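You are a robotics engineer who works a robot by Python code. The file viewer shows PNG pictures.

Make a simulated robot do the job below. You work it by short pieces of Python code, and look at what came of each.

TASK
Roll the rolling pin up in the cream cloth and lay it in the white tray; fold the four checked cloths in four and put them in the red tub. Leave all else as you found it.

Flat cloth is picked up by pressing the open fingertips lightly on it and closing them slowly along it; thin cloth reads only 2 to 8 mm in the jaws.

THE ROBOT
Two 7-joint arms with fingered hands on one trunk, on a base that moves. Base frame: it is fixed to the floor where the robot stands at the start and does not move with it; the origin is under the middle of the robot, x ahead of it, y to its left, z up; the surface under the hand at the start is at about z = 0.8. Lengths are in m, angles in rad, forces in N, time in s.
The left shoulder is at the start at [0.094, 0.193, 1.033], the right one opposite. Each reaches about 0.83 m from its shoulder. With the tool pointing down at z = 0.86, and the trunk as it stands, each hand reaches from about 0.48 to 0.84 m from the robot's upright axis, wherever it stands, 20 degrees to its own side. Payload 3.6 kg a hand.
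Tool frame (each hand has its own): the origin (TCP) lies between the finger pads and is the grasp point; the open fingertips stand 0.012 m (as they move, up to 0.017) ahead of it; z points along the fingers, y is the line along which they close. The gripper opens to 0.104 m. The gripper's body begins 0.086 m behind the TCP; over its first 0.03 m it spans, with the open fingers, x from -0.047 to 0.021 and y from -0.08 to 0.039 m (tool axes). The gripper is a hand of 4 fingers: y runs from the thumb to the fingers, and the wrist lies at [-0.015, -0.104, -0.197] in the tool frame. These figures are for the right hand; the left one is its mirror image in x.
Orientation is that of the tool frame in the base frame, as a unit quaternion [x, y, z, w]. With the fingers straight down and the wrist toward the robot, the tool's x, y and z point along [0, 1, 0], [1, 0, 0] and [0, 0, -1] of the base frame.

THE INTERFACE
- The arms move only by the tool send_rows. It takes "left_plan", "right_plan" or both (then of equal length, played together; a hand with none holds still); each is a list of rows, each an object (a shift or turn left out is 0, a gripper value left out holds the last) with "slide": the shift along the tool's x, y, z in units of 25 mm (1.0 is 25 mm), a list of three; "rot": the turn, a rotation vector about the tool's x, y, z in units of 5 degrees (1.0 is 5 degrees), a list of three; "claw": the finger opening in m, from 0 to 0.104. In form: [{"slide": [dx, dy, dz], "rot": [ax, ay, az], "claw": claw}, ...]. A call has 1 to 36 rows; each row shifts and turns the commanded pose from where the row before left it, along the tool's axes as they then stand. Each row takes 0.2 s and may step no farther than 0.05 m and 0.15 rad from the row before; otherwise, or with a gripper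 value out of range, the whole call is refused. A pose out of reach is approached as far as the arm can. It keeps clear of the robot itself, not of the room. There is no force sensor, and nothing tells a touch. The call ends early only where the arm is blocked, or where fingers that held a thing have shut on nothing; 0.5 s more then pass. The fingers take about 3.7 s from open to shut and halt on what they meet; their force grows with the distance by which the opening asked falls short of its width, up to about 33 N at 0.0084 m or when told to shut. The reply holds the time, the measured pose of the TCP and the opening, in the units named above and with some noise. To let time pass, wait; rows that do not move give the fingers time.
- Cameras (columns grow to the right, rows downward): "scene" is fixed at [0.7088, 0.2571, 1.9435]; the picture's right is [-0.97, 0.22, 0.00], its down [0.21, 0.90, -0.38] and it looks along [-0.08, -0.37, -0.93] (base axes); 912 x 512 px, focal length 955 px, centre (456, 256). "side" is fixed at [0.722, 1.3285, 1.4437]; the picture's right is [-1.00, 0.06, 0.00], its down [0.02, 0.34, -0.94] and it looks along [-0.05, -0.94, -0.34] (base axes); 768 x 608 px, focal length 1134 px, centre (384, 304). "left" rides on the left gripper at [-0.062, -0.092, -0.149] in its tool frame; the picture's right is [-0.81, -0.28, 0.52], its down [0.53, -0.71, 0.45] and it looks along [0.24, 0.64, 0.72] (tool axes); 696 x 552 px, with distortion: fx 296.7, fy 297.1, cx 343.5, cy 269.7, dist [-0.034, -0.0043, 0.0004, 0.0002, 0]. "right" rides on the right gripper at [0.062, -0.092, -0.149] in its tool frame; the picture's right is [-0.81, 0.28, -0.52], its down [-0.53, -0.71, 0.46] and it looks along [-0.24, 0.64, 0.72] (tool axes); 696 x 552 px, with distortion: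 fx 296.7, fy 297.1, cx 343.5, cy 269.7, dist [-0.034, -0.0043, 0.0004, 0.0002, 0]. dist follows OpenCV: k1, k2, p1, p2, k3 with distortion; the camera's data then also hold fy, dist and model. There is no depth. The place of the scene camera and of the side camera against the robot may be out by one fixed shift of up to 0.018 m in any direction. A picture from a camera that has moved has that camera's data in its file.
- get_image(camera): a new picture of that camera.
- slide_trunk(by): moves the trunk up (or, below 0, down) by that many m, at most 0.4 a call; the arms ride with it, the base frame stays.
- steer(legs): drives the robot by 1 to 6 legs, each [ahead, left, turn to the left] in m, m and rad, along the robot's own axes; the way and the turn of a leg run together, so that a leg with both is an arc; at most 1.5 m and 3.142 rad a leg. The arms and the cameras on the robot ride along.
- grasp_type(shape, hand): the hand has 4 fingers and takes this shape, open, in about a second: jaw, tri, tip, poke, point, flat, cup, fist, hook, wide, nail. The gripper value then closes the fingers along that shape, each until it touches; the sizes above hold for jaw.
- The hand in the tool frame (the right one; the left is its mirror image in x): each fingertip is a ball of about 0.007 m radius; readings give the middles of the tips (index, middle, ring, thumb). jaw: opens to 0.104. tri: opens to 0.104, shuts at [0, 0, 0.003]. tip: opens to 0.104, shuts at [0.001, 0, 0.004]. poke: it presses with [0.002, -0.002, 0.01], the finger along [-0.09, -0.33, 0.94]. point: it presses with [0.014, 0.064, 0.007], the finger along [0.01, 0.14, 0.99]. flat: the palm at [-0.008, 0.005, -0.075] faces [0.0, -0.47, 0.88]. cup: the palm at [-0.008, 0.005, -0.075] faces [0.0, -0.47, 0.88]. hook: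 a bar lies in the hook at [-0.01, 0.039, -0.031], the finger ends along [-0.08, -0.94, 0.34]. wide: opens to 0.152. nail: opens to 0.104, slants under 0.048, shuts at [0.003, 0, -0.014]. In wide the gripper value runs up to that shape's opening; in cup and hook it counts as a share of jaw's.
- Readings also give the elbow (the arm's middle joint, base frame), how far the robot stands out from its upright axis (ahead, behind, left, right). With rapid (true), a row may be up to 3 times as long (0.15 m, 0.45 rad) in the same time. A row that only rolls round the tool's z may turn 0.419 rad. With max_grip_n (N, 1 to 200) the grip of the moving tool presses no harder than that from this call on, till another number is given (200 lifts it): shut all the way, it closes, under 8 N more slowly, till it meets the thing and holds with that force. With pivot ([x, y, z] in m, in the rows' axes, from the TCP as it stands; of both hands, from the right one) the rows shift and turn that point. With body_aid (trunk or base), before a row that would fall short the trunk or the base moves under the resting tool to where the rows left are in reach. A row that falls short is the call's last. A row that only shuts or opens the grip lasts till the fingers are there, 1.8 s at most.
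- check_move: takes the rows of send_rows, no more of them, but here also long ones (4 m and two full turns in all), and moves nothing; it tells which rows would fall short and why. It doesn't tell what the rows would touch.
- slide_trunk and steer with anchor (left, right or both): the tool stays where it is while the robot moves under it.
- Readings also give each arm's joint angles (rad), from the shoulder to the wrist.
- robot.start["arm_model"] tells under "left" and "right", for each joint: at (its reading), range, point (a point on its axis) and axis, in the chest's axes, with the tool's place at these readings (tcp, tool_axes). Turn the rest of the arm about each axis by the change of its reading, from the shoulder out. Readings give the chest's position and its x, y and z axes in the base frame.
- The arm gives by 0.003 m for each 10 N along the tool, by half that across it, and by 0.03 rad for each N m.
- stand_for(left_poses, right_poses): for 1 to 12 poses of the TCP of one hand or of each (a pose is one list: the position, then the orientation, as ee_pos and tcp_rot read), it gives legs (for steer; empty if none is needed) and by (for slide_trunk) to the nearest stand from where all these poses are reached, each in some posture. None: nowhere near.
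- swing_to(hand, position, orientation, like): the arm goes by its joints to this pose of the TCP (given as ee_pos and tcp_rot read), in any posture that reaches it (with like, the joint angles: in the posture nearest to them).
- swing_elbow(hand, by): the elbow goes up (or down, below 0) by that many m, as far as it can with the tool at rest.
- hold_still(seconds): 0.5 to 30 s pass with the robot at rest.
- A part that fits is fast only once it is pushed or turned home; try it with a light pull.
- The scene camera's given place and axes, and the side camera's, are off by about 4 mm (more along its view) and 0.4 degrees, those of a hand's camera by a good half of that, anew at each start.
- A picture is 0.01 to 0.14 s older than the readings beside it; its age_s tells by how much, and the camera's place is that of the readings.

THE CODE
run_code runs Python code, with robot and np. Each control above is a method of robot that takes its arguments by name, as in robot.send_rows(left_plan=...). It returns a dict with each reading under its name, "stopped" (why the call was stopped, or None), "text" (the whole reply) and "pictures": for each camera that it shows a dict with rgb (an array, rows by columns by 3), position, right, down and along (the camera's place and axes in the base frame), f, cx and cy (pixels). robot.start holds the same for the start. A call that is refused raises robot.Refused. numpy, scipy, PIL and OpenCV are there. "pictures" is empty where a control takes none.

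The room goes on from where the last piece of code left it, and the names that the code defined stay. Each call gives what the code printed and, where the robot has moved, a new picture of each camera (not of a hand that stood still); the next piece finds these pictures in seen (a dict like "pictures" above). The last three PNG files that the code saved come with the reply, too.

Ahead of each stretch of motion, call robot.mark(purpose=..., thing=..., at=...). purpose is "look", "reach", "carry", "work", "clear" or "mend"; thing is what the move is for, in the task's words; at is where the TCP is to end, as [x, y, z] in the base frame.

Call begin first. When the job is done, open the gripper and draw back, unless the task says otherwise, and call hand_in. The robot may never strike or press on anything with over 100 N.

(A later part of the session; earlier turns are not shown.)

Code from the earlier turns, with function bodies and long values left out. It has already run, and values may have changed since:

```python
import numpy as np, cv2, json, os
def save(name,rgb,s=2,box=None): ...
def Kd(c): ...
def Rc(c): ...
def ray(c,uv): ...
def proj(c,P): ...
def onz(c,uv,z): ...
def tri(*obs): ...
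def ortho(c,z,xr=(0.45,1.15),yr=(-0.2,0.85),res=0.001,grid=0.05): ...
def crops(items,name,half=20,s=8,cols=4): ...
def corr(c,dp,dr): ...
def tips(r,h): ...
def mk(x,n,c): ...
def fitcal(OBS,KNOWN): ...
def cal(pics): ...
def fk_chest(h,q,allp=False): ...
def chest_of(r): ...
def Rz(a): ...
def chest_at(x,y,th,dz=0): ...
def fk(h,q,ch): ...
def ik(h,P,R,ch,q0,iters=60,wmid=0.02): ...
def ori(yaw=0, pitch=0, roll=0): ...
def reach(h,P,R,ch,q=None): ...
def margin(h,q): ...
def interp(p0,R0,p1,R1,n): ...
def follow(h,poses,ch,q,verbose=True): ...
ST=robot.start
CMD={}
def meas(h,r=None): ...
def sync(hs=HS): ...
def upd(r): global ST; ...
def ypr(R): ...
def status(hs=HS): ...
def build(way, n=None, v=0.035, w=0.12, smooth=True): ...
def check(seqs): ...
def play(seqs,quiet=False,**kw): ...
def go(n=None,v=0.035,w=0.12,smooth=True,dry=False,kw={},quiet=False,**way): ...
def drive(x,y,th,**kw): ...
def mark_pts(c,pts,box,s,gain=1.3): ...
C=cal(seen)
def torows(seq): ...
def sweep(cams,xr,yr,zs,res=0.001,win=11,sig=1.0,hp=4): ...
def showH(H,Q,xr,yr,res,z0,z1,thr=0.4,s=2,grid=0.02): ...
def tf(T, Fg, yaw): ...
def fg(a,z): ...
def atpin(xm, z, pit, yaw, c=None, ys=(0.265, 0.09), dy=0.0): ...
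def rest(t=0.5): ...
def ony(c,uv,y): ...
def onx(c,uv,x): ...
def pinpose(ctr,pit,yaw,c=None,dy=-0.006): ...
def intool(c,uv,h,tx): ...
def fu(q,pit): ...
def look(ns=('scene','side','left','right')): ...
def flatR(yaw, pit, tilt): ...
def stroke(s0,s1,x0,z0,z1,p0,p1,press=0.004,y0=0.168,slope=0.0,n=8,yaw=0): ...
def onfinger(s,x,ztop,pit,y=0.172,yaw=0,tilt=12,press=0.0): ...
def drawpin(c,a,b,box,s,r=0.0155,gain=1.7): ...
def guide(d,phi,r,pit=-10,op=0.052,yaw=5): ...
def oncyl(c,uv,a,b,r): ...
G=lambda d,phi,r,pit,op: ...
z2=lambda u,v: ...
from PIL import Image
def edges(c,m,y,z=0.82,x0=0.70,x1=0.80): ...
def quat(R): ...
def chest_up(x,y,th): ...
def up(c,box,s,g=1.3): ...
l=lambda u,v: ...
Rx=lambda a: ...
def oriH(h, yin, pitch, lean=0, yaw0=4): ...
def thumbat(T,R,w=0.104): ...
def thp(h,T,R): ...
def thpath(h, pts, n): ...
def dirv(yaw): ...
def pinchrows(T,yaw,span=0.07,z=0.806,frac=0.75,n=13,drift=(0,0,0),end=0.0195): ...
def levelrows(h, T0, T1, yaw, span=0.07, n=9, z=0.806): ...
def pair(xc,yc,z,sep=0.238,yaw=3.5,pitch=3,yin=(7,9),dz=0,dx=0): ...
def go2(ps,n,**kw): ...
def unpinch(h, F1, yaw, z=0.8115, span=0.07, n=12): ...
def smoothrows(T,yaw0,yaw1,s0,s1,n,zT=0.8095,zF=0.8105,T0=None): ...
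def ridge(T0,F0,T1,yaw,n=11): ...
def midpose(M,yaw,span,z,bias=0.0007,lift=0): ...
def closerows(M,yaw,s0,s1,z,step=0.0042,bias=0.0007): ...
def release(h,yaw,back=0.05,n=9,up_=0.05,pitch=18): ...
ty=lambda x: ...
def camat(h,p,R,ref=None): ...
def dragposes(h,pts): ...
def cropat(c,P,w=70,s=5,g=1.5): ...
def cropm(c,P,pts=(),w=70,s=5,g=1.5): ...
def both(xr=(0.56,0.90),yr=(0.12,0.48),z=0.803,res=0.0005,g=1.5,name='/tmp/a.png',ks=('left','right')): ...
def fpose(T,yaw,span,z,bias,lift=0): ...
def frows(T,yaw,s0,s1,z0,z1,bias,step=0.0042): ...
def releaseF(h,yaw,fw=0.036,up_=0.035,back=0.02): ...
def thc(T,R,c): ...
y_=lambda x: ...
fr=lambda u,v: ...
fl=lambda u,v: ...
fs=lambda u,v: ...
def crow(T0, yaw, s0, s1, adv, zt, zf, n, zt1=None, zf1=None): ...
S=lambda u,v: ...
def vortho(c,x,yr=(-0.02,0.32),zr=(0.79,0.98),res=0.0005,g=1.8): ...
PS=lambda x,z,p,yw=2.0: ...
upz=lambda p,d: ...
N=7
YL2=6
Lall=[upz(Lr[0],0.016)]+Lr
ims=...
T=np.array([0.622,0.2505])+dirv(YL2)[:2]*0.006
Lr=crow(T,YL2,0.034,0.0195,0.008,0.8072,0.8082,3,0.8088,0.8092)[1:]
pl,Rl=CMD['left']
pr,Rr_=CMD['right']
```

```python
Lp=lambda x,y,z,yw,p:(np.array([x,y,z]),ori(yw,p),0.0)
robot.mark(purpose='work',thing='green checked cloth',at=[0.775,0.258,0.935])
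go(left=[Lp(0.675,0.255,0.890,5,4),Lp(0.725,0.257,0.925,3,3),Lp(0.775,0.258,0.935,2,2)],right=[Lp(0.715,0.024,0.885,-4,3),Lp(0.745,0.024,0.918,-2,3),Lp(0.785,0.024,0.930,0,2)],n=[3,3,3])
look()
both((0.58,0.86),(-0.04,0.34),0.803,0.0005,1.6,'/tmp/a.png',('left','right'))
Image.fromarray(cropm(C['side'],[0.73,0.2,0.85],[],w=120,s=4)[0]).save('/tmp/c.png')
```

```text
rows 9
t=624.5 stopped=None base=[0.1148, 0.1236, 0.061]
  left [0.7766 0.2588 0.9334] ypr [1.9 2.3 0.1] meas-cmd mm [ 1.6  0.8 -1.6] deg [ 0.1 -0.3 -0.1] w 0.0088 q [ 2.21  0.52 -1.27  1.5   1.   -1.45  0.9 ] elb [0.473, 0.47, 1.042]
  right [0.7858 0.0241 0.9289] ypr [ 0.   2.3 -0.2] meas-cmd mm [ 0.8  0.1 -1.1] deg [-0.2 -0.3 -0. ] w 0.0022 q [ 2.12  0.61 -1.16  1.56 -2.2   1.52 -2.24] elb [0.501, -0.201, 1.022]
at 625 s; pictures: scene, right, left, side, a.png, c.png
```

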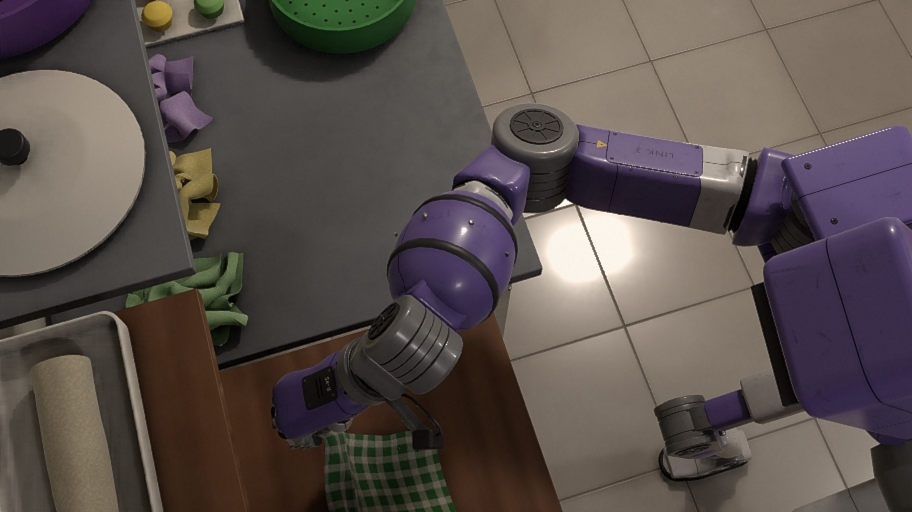

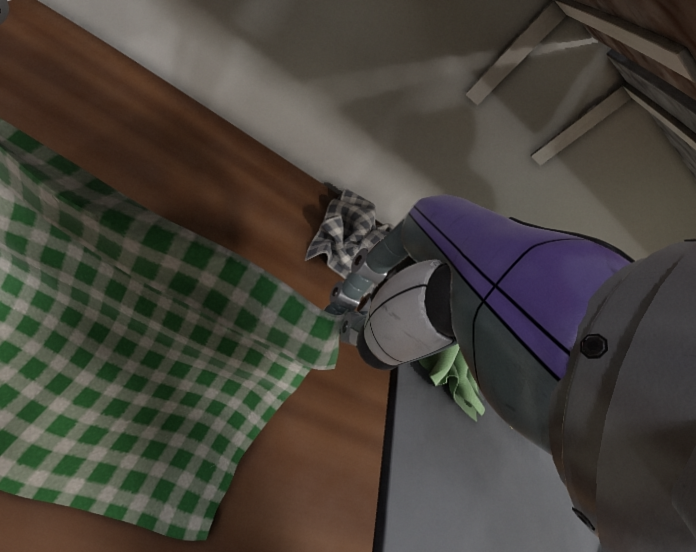

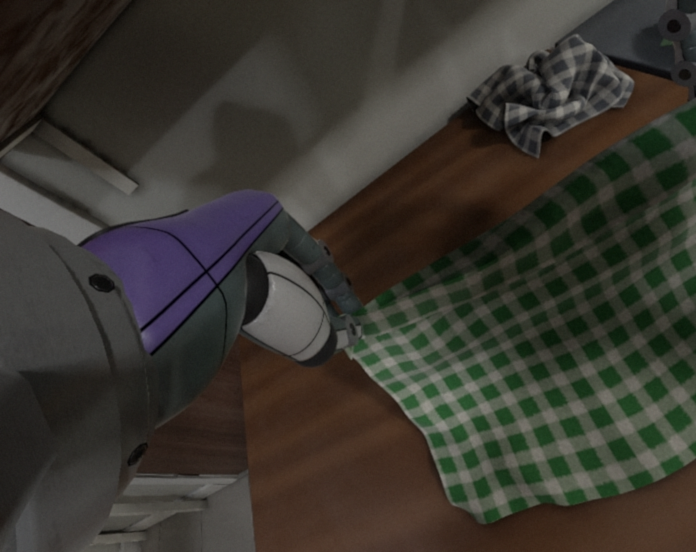

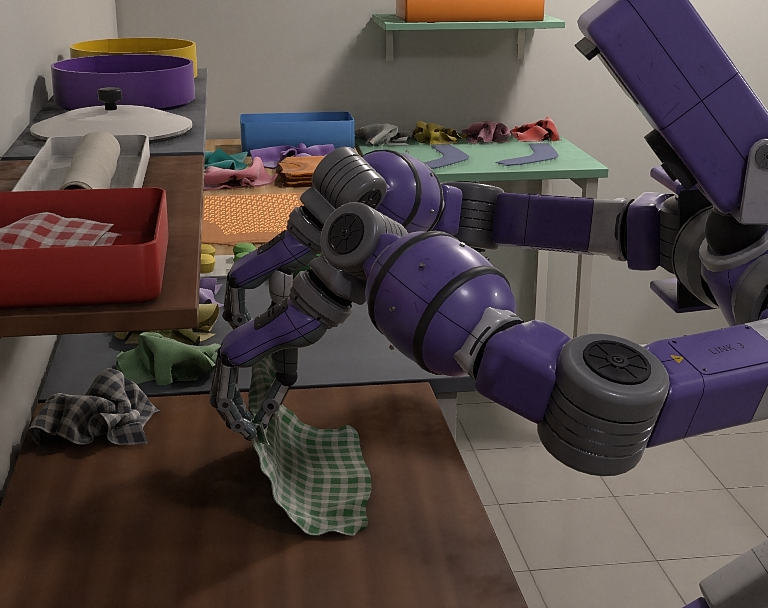

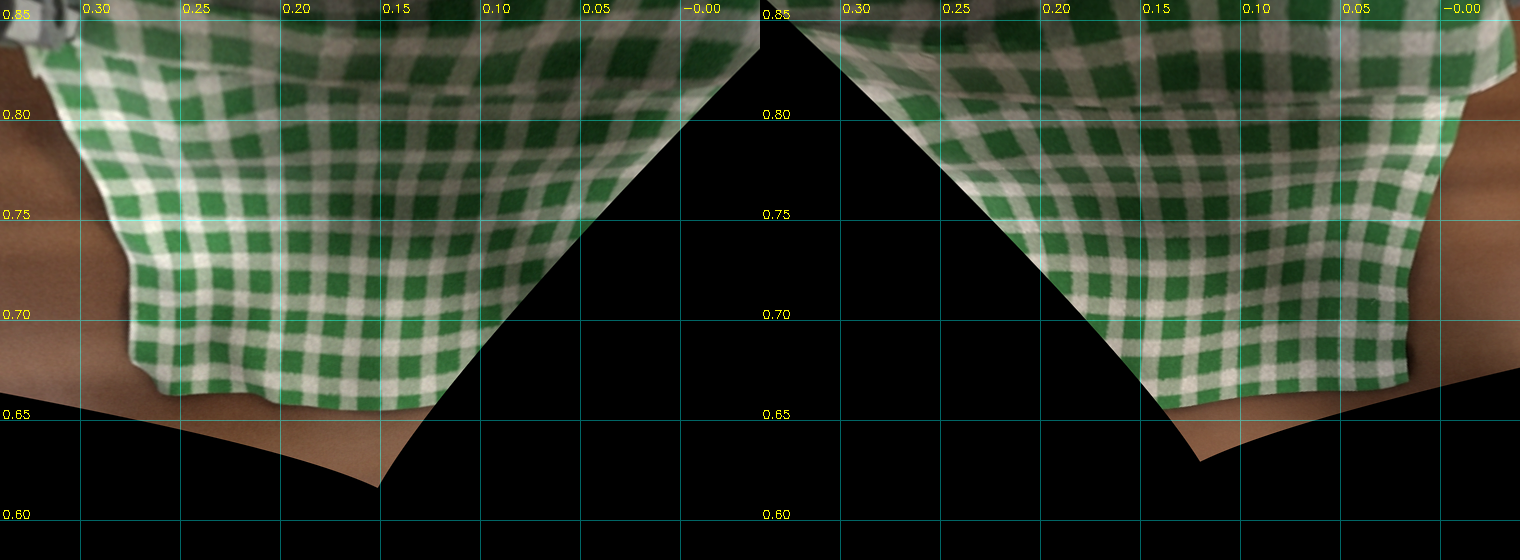

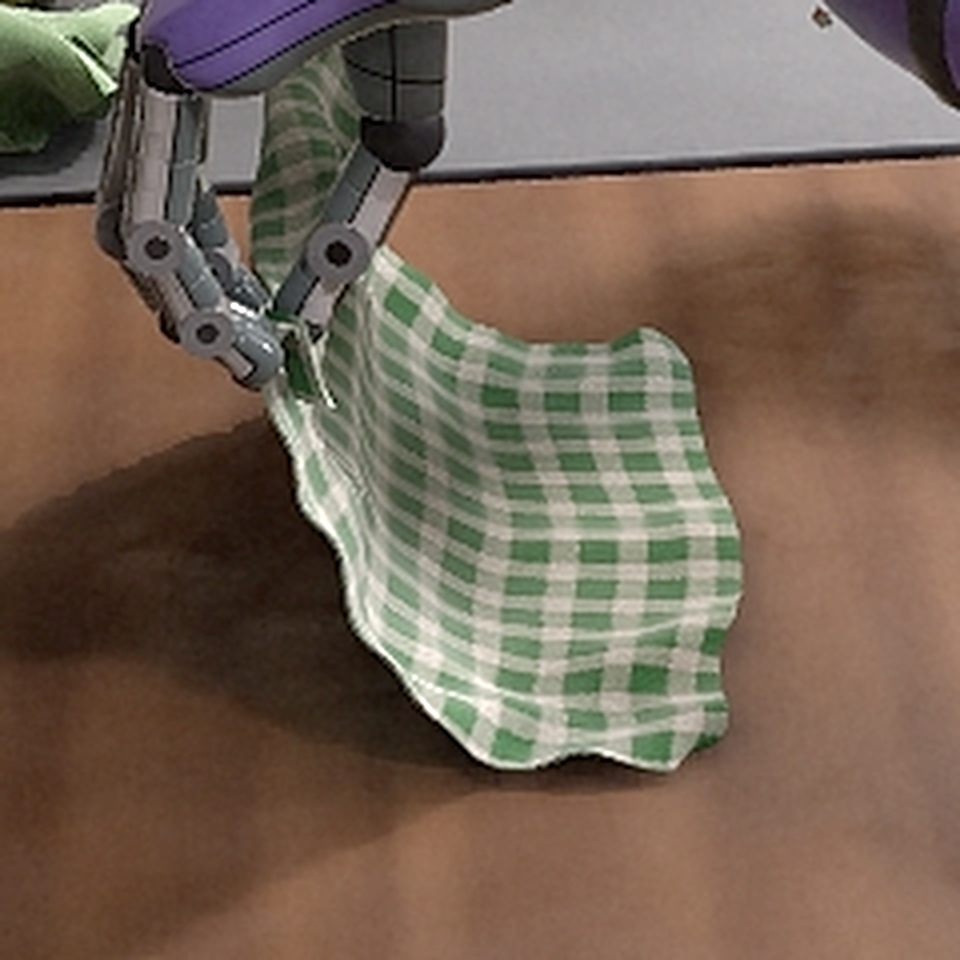

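```python
a=[cropm(C['left'],[0.68,0.24,0.803],[],w=90,s=4,g=1.8)[0],cropm(C['right'],[0.68,0.05,0.803],[],w=90,s=4,g=1.8)[0]]
Image.fromarray(np.hstack(a)).save('/tmp/a.png')
Image.fromarray(np.hstack([cropm(C['scene'],[0.71,0.06,0.81],[],w=70,s=5,g=1.5)[0],cropm(C['side'],[0.69,0.16,0.81],[],w=70,s=5,g=1.5)[0]])).save('/tmp/b.png')
Image.fromarray(np.clip(np.hstack([cv2.resize(C['left']['rgb'][120:552,330:696],None,fx=2,fy=2,interpolation=cv2.INTER_CUBIC),cv2.resize(C['right']['rgb'][120:552,0:366],None,fx=2,fy=2,interpolation=cv2.INTER_CUBIC)])*1.8,0,255).astype(np.uint8)).save('/tmp/c.png')
```

```text
at 625 s; pictures: a.png, b.png, c.png
```

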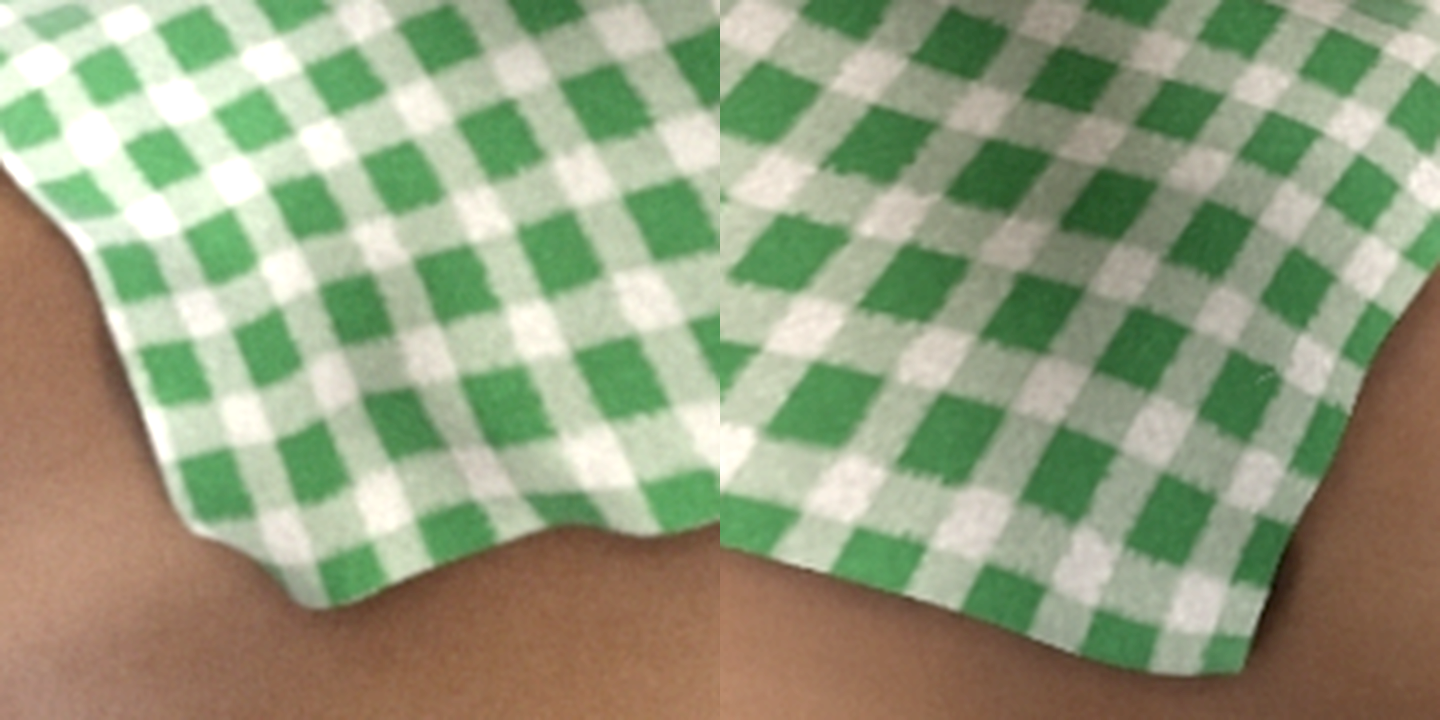

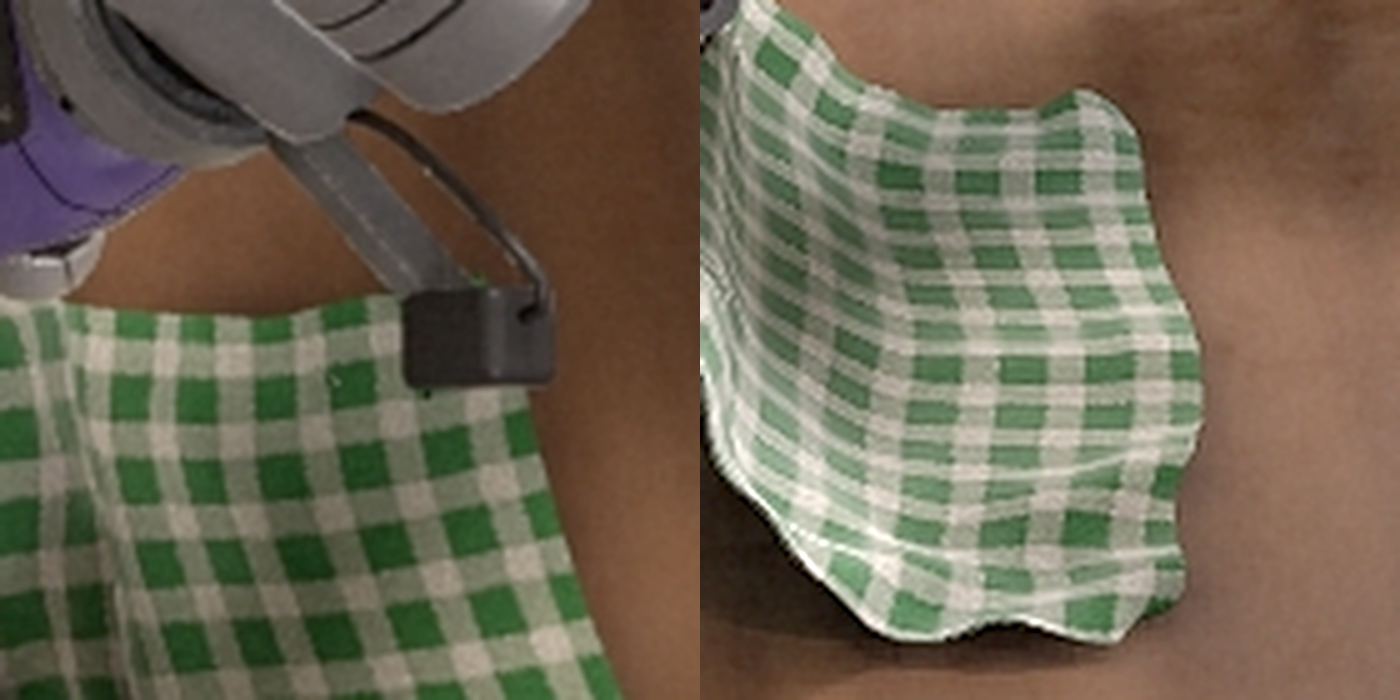

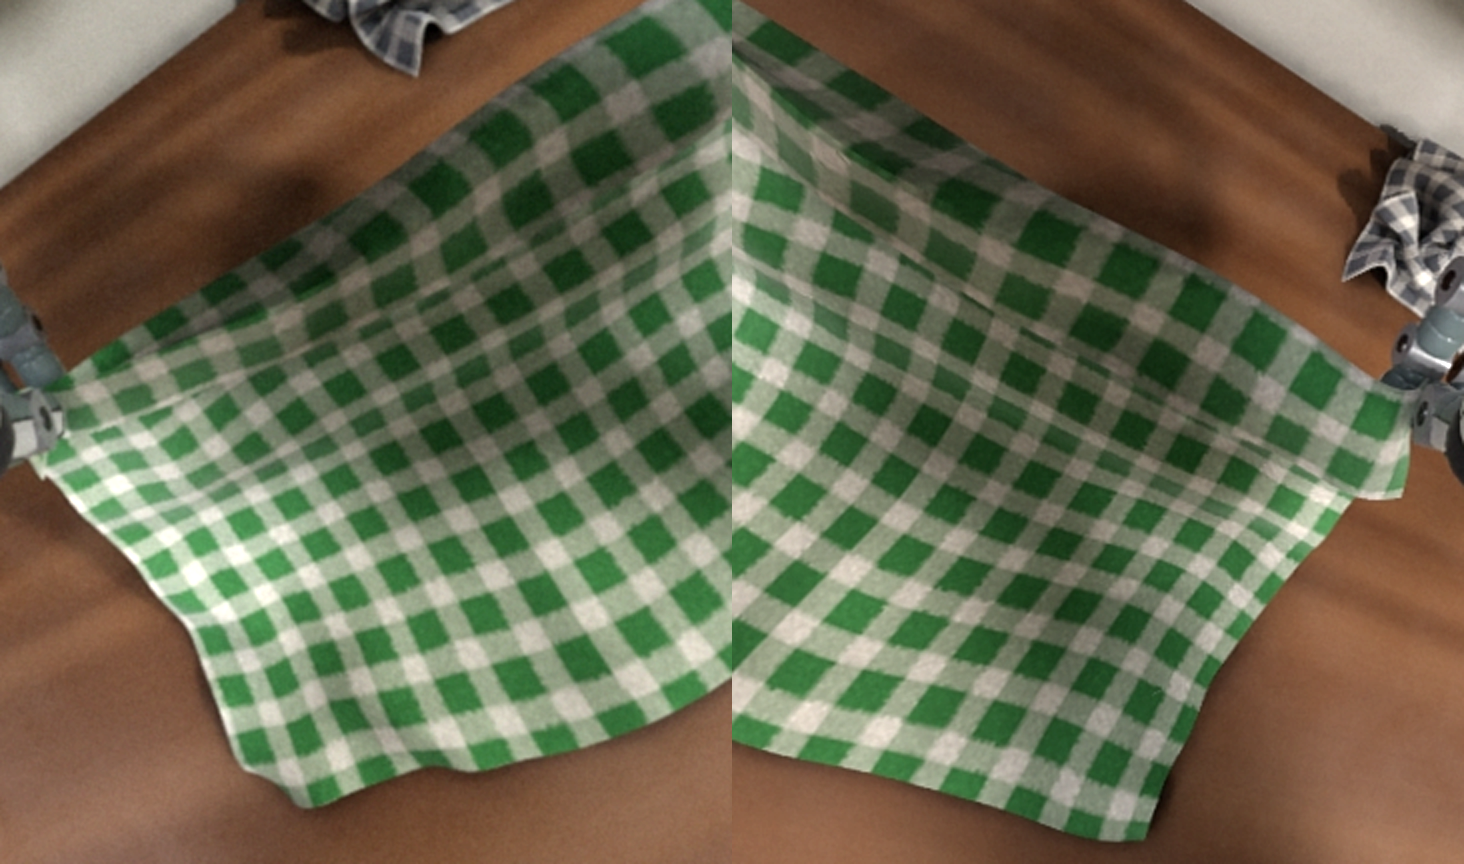

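```python
pts=[(0.800,0.900,4),(0.806,0.876,8),(0.790,0.878,12),(0.757,0.878,16),(0.722,0.855,20),(0.706,0.827,22)]
robot.mark(purpose='work',thing='green checked cloth',at=[0.706,0.259,0.827])
go(left=[Lp(x-0.003,0.259,z,1,p) for x,z,p in pts],right=[Lp(x+0.002,0.020,z,2,p) for x,z,p in pts],n=[3,2,2,2,3,3])
look()
both((0.58,0.86),(-0.04,0.34),0.803,0.0005,1.6,'/tmp/a.png',('left','right'))
Image.fromarray(cropm(C['side'],[0.73,0.2,0.82],[],w=120,s=4)[0]).save('/tmp/c.png')
```

```text
rows 15
t=628.1 stopped=None base=[0.1148, 0.1236, 0.061]
  left [0.7033 0.259  0.8248] ypr [ 1.2 22.  -0.1] meas-cmd mm [ 0.3  0.  -2.2] deg [-0.1 -0.   0.1] w 0.0088 q [ 1.87  0.78 -1.4   2.12  0.34 -1.34  1.36] elb [0.414, 0.535, 0.958]
  right [0.7086 0.02   0.8259] ypr [ 2.1 22.1  0.2] meas-cmd mm [ 0.6  0.  -1.1] deg [ 0.2 -0.1  0.2] w 0.0018 q [ 1.76  0.88 -1.28  2.18 -2.82  1.37 -1.82] elb [0.437, -0.272, 0.946]
at 628 s; pictures: scene, right, left, side, a.png, c.png
```

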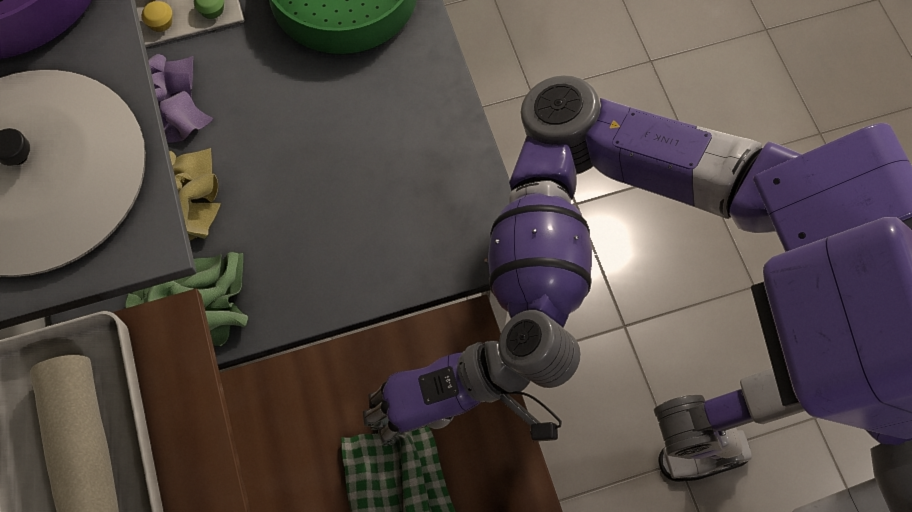

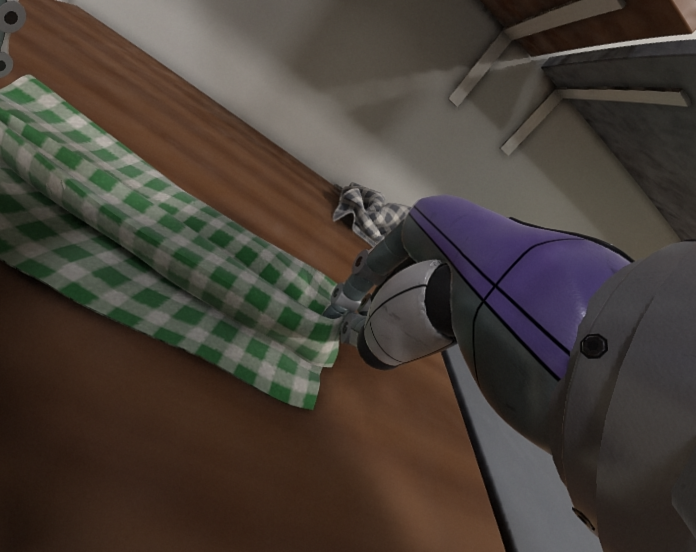

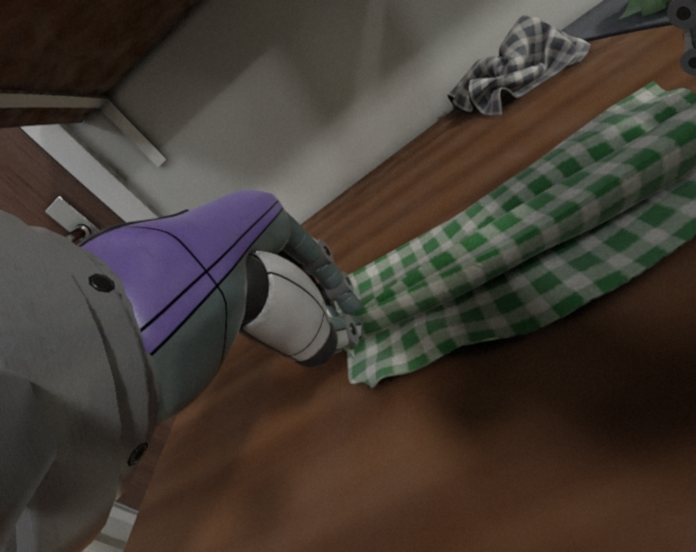

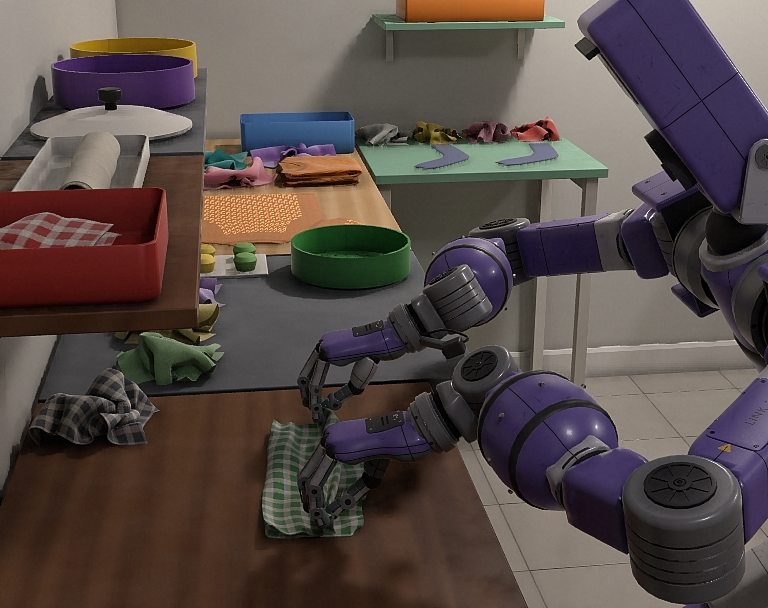

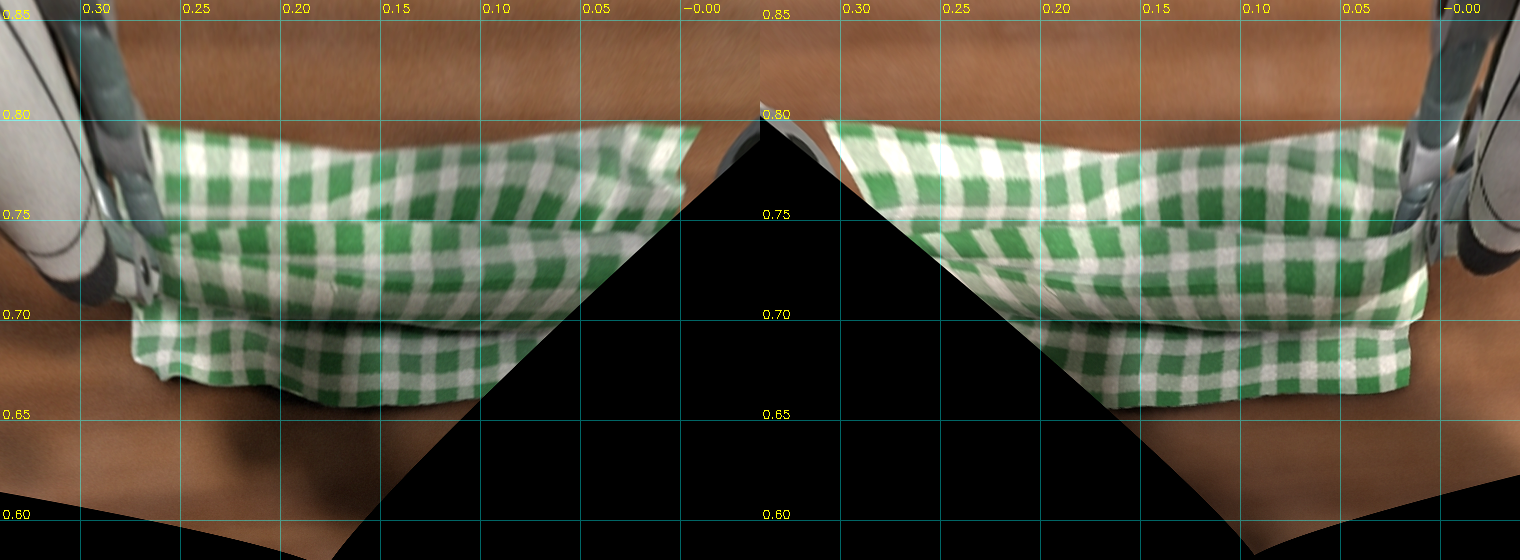

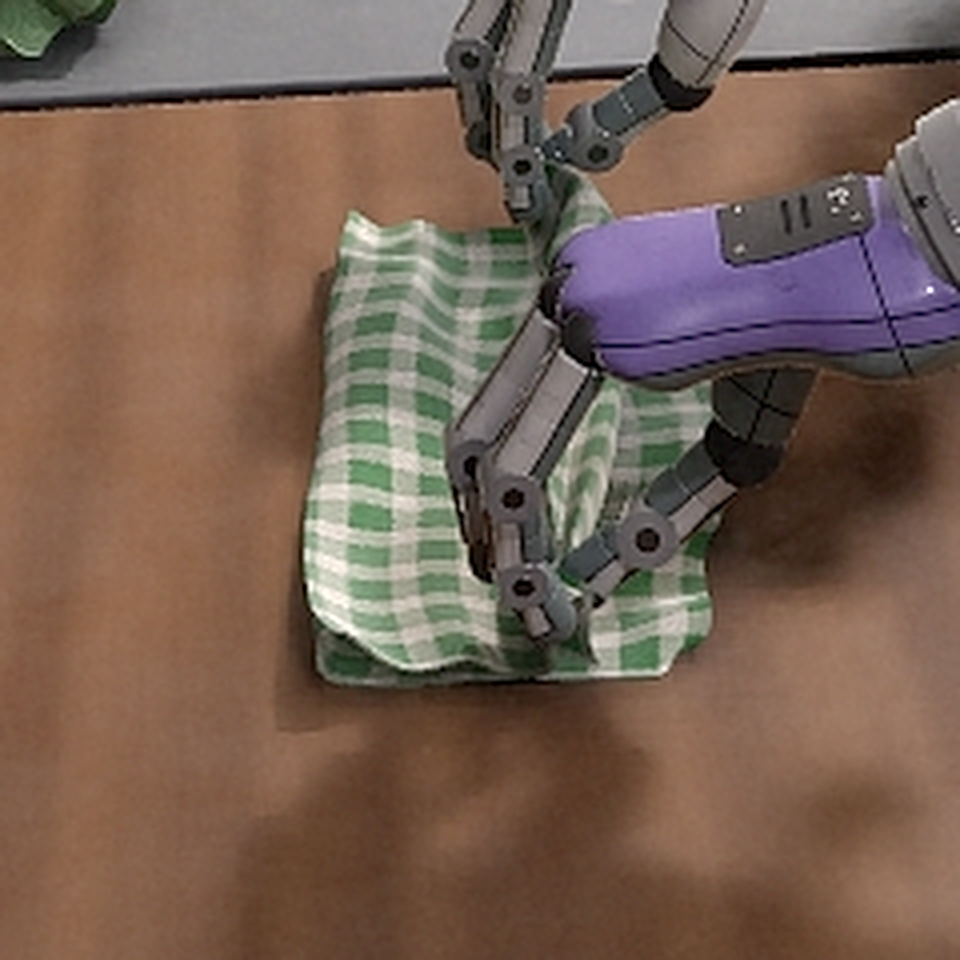

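```python
robot.mark(purpose='clear',thing='green checked cloth',at=[0.69,0.259,0.88])
go(left=[Lp(0.712,0.259,0.850,1,5),Lp(0.712,0.259,0.848,1,-12)],right=[Lp(0.717,0.020,0.850,2,5),Lp(0.717,0.020,0.848,2,-12)],n=[3,3])
look()
Image.fromarray(np.clip(np.hstack([C['left']['rgb'][60:460,250:696],C['right']['rgb'][60:460,0:446]])*1.7,0,255).astype(np.uint8)).resize((1784,800),Image.BICUBIC).save('/tmp/a.png')
Image.fromarray(cropm(C['side'],[0.73,0.2,0.82],[],w=120,s=4)[0]).save('/tmp/c.png')
```

```text
rows 6
t=629.8 stopped=None base=[0.1148, 0.1236, 0.061]
  left [0.7131 0.2586 0.8458] ypr [  0.9 -11.9  -0.2] meas-cmd mm [ 1.1 -0.4 -2.2] deg [-0.2 -0.2 -0.1] w 0.009 q [ 2.09  0.58 -1.32  1.61  1.13 -1.5   0.94] elb [0.462, 0.486, 1.008]
  right [0.7175 0.0202 0.847 ] ypr [  2.2 -11.9   0.1] meas-cmd mm [ 0.5  0.2 -1. ] deg [ 0.1 -0.1  0.2] w 0.0004 q [ 2.    0.68 -1.18  1.69 -2.07  1.59 -2.2 ] elb [0.487, -0.221, 0.988]
at 630 s; pictures: scene, right, left, side, a.png, c.png
```

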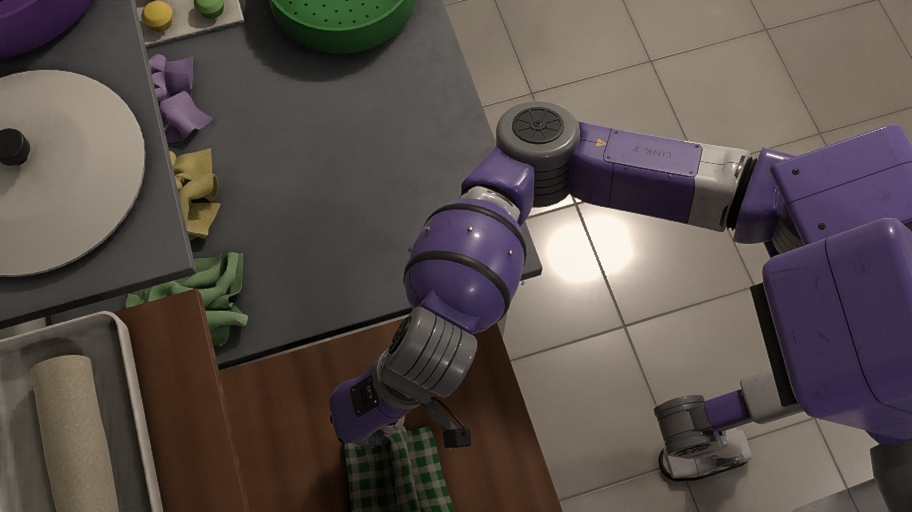

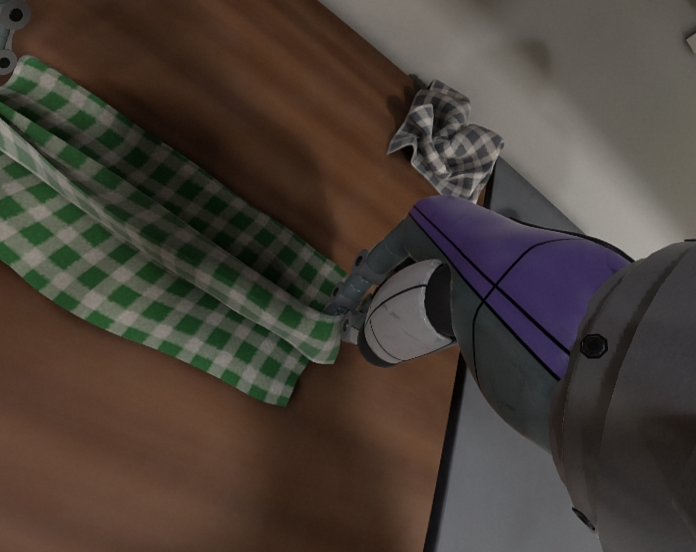

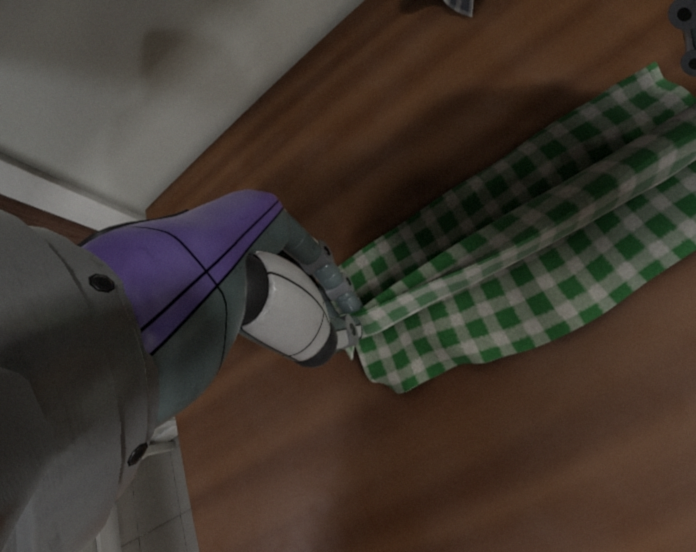

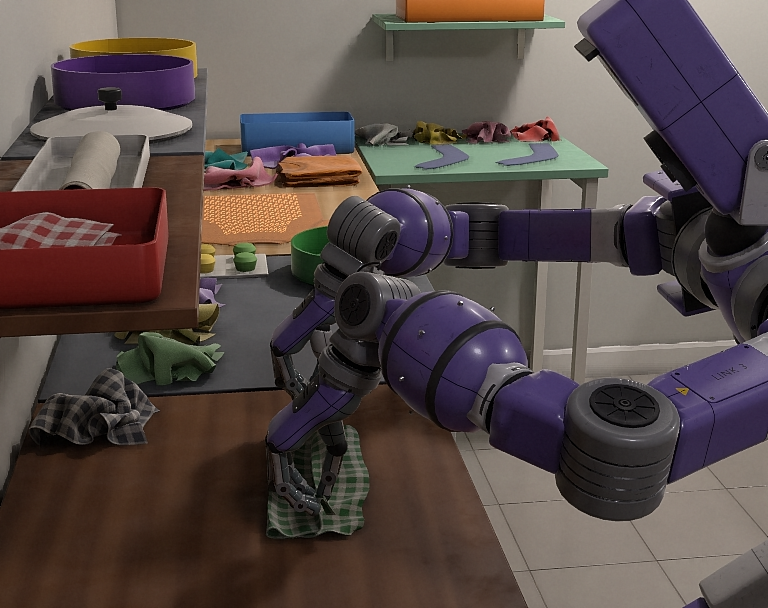

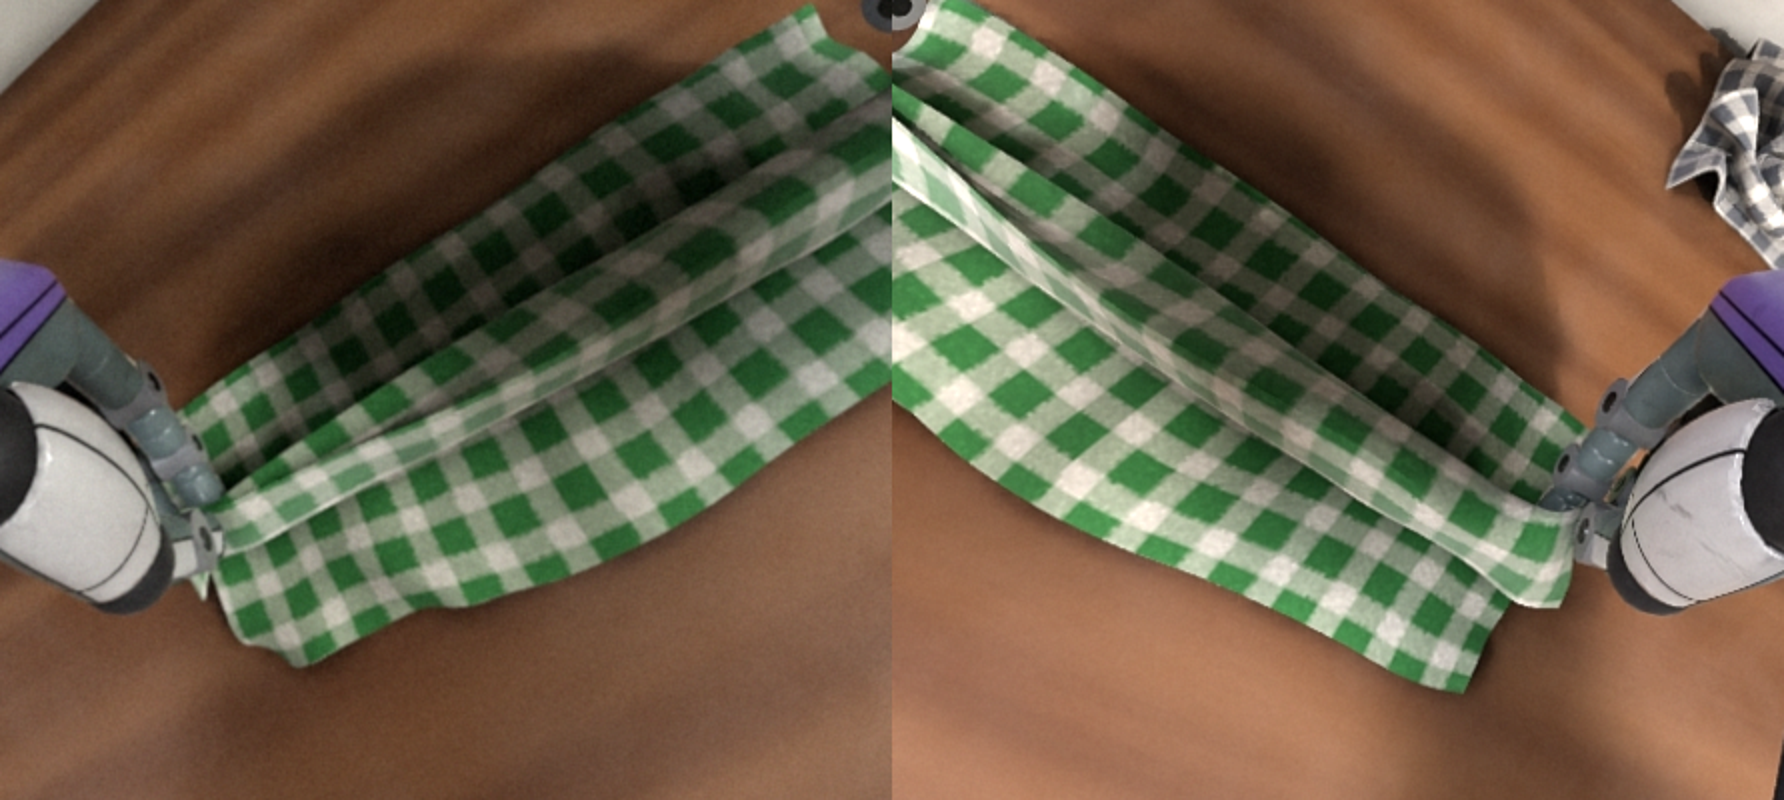

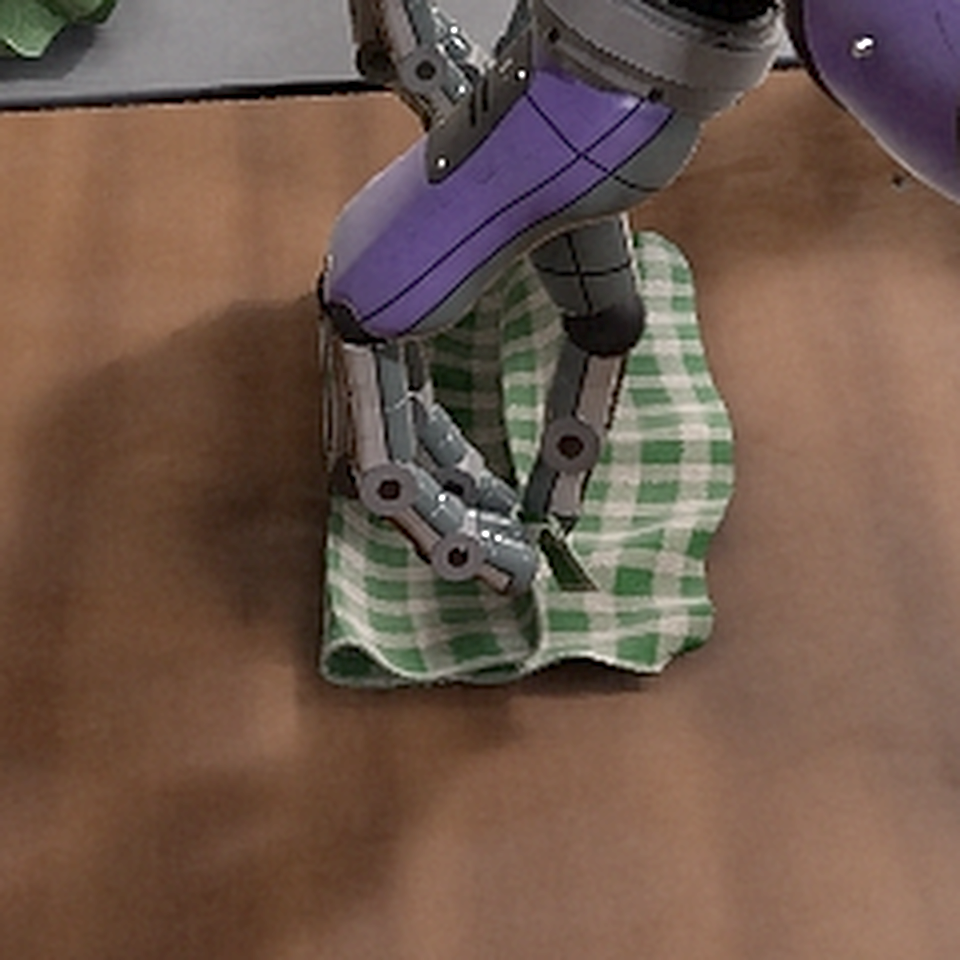

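```python
def sidept(uv,y):
    o_,v_=ray(C['side'],uv);return (o_+v_*(y-o_[1])/v_[1])
im,o=cropm(C['side'],[0.73,0.2,0.82],[],w=120,s=4)
for uv in [(322,665),(660,672),(597,590),(540,520)]: print(uv,sidept((o[0]+uv[0]/4-0.5,o[1]+uv[1]/4-0.5),0.276).round(3))
print('crease right',tri((C['left'],(655,65)),(C['scene'],(346,446))))
pts=[(0.745,0.900,0),(0.800,0.905,10),(0.845,0.875,18),(0.868,0.846,22),(0.835,0.862,16),(0.790,0.866,8),(0.745,0.860,0),(0.710,0.850,-6)]
robot.mark(purpose='work',thing='green checked cloth',at=[0.71,0.259,0.85])
go(left=[Lp(x,0.259,z,1,p) for x,z,p in pts],right=[Lp(x+0.002,0.020,z,2,p) for x,z,p in pts],n=[3,3,2,3,3,2,2,3])
look()
Image.fromarray(np.clip(np.hstack([C['left']['rgb'][60:460,250:696],C['right']['rgb'][60:460,0:446]])*1.7,0,255).astype(np.uint8)).resize((1784,800),Image.BICUBIC).save('/tmp/a.png')
im,o=cropm(C['side'],[0.73,0.2,0.82],[],w=120,s=4);Image.fromarray(im).save('/tmp/c.png')
```

```text
(322, 665) [0.773 0.276 0.809]
(660, 672) [0.683 0.276 0.804]
(597, 590) [0.699 0.276 0.829]
(540, 520) [0.714 0.276 0.851]
crease right (array([0.7668, 0.021 , 0.8236]), array([0.0039, 0.0039]))
rows 21
t=634.7 stopped=None base=[0.1148, 0.1236, 0.061]
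  left [0.7114 0.2593 0.8483] ypr [ 0.8 -5.8 -0.2] meas-cmd mm [ 1.4  0.3 -1.7] deg [-0.2 -0.2 -0.2] w 0.009 q [ 2.08  0.63 -1.32  1.73  1.03 -1.46  1.02] elb [0.454, 0.5, 1.004]
  right [0.7126 0.0198 0.8486] ypr [ 1.9 -6.  -0.1] meas-cmd mm [ 0.6 -0.2 -1.4] deg [-0.1 -0.  -0. ] w 0.0011 q [ 1.98  0.73 -1.19  1.82 -2.15  1.55 -2.13] elb [0.479, -0.234, 0.985]
at 635 s; pictures: scene, right, left, side, a.png, c.png
```

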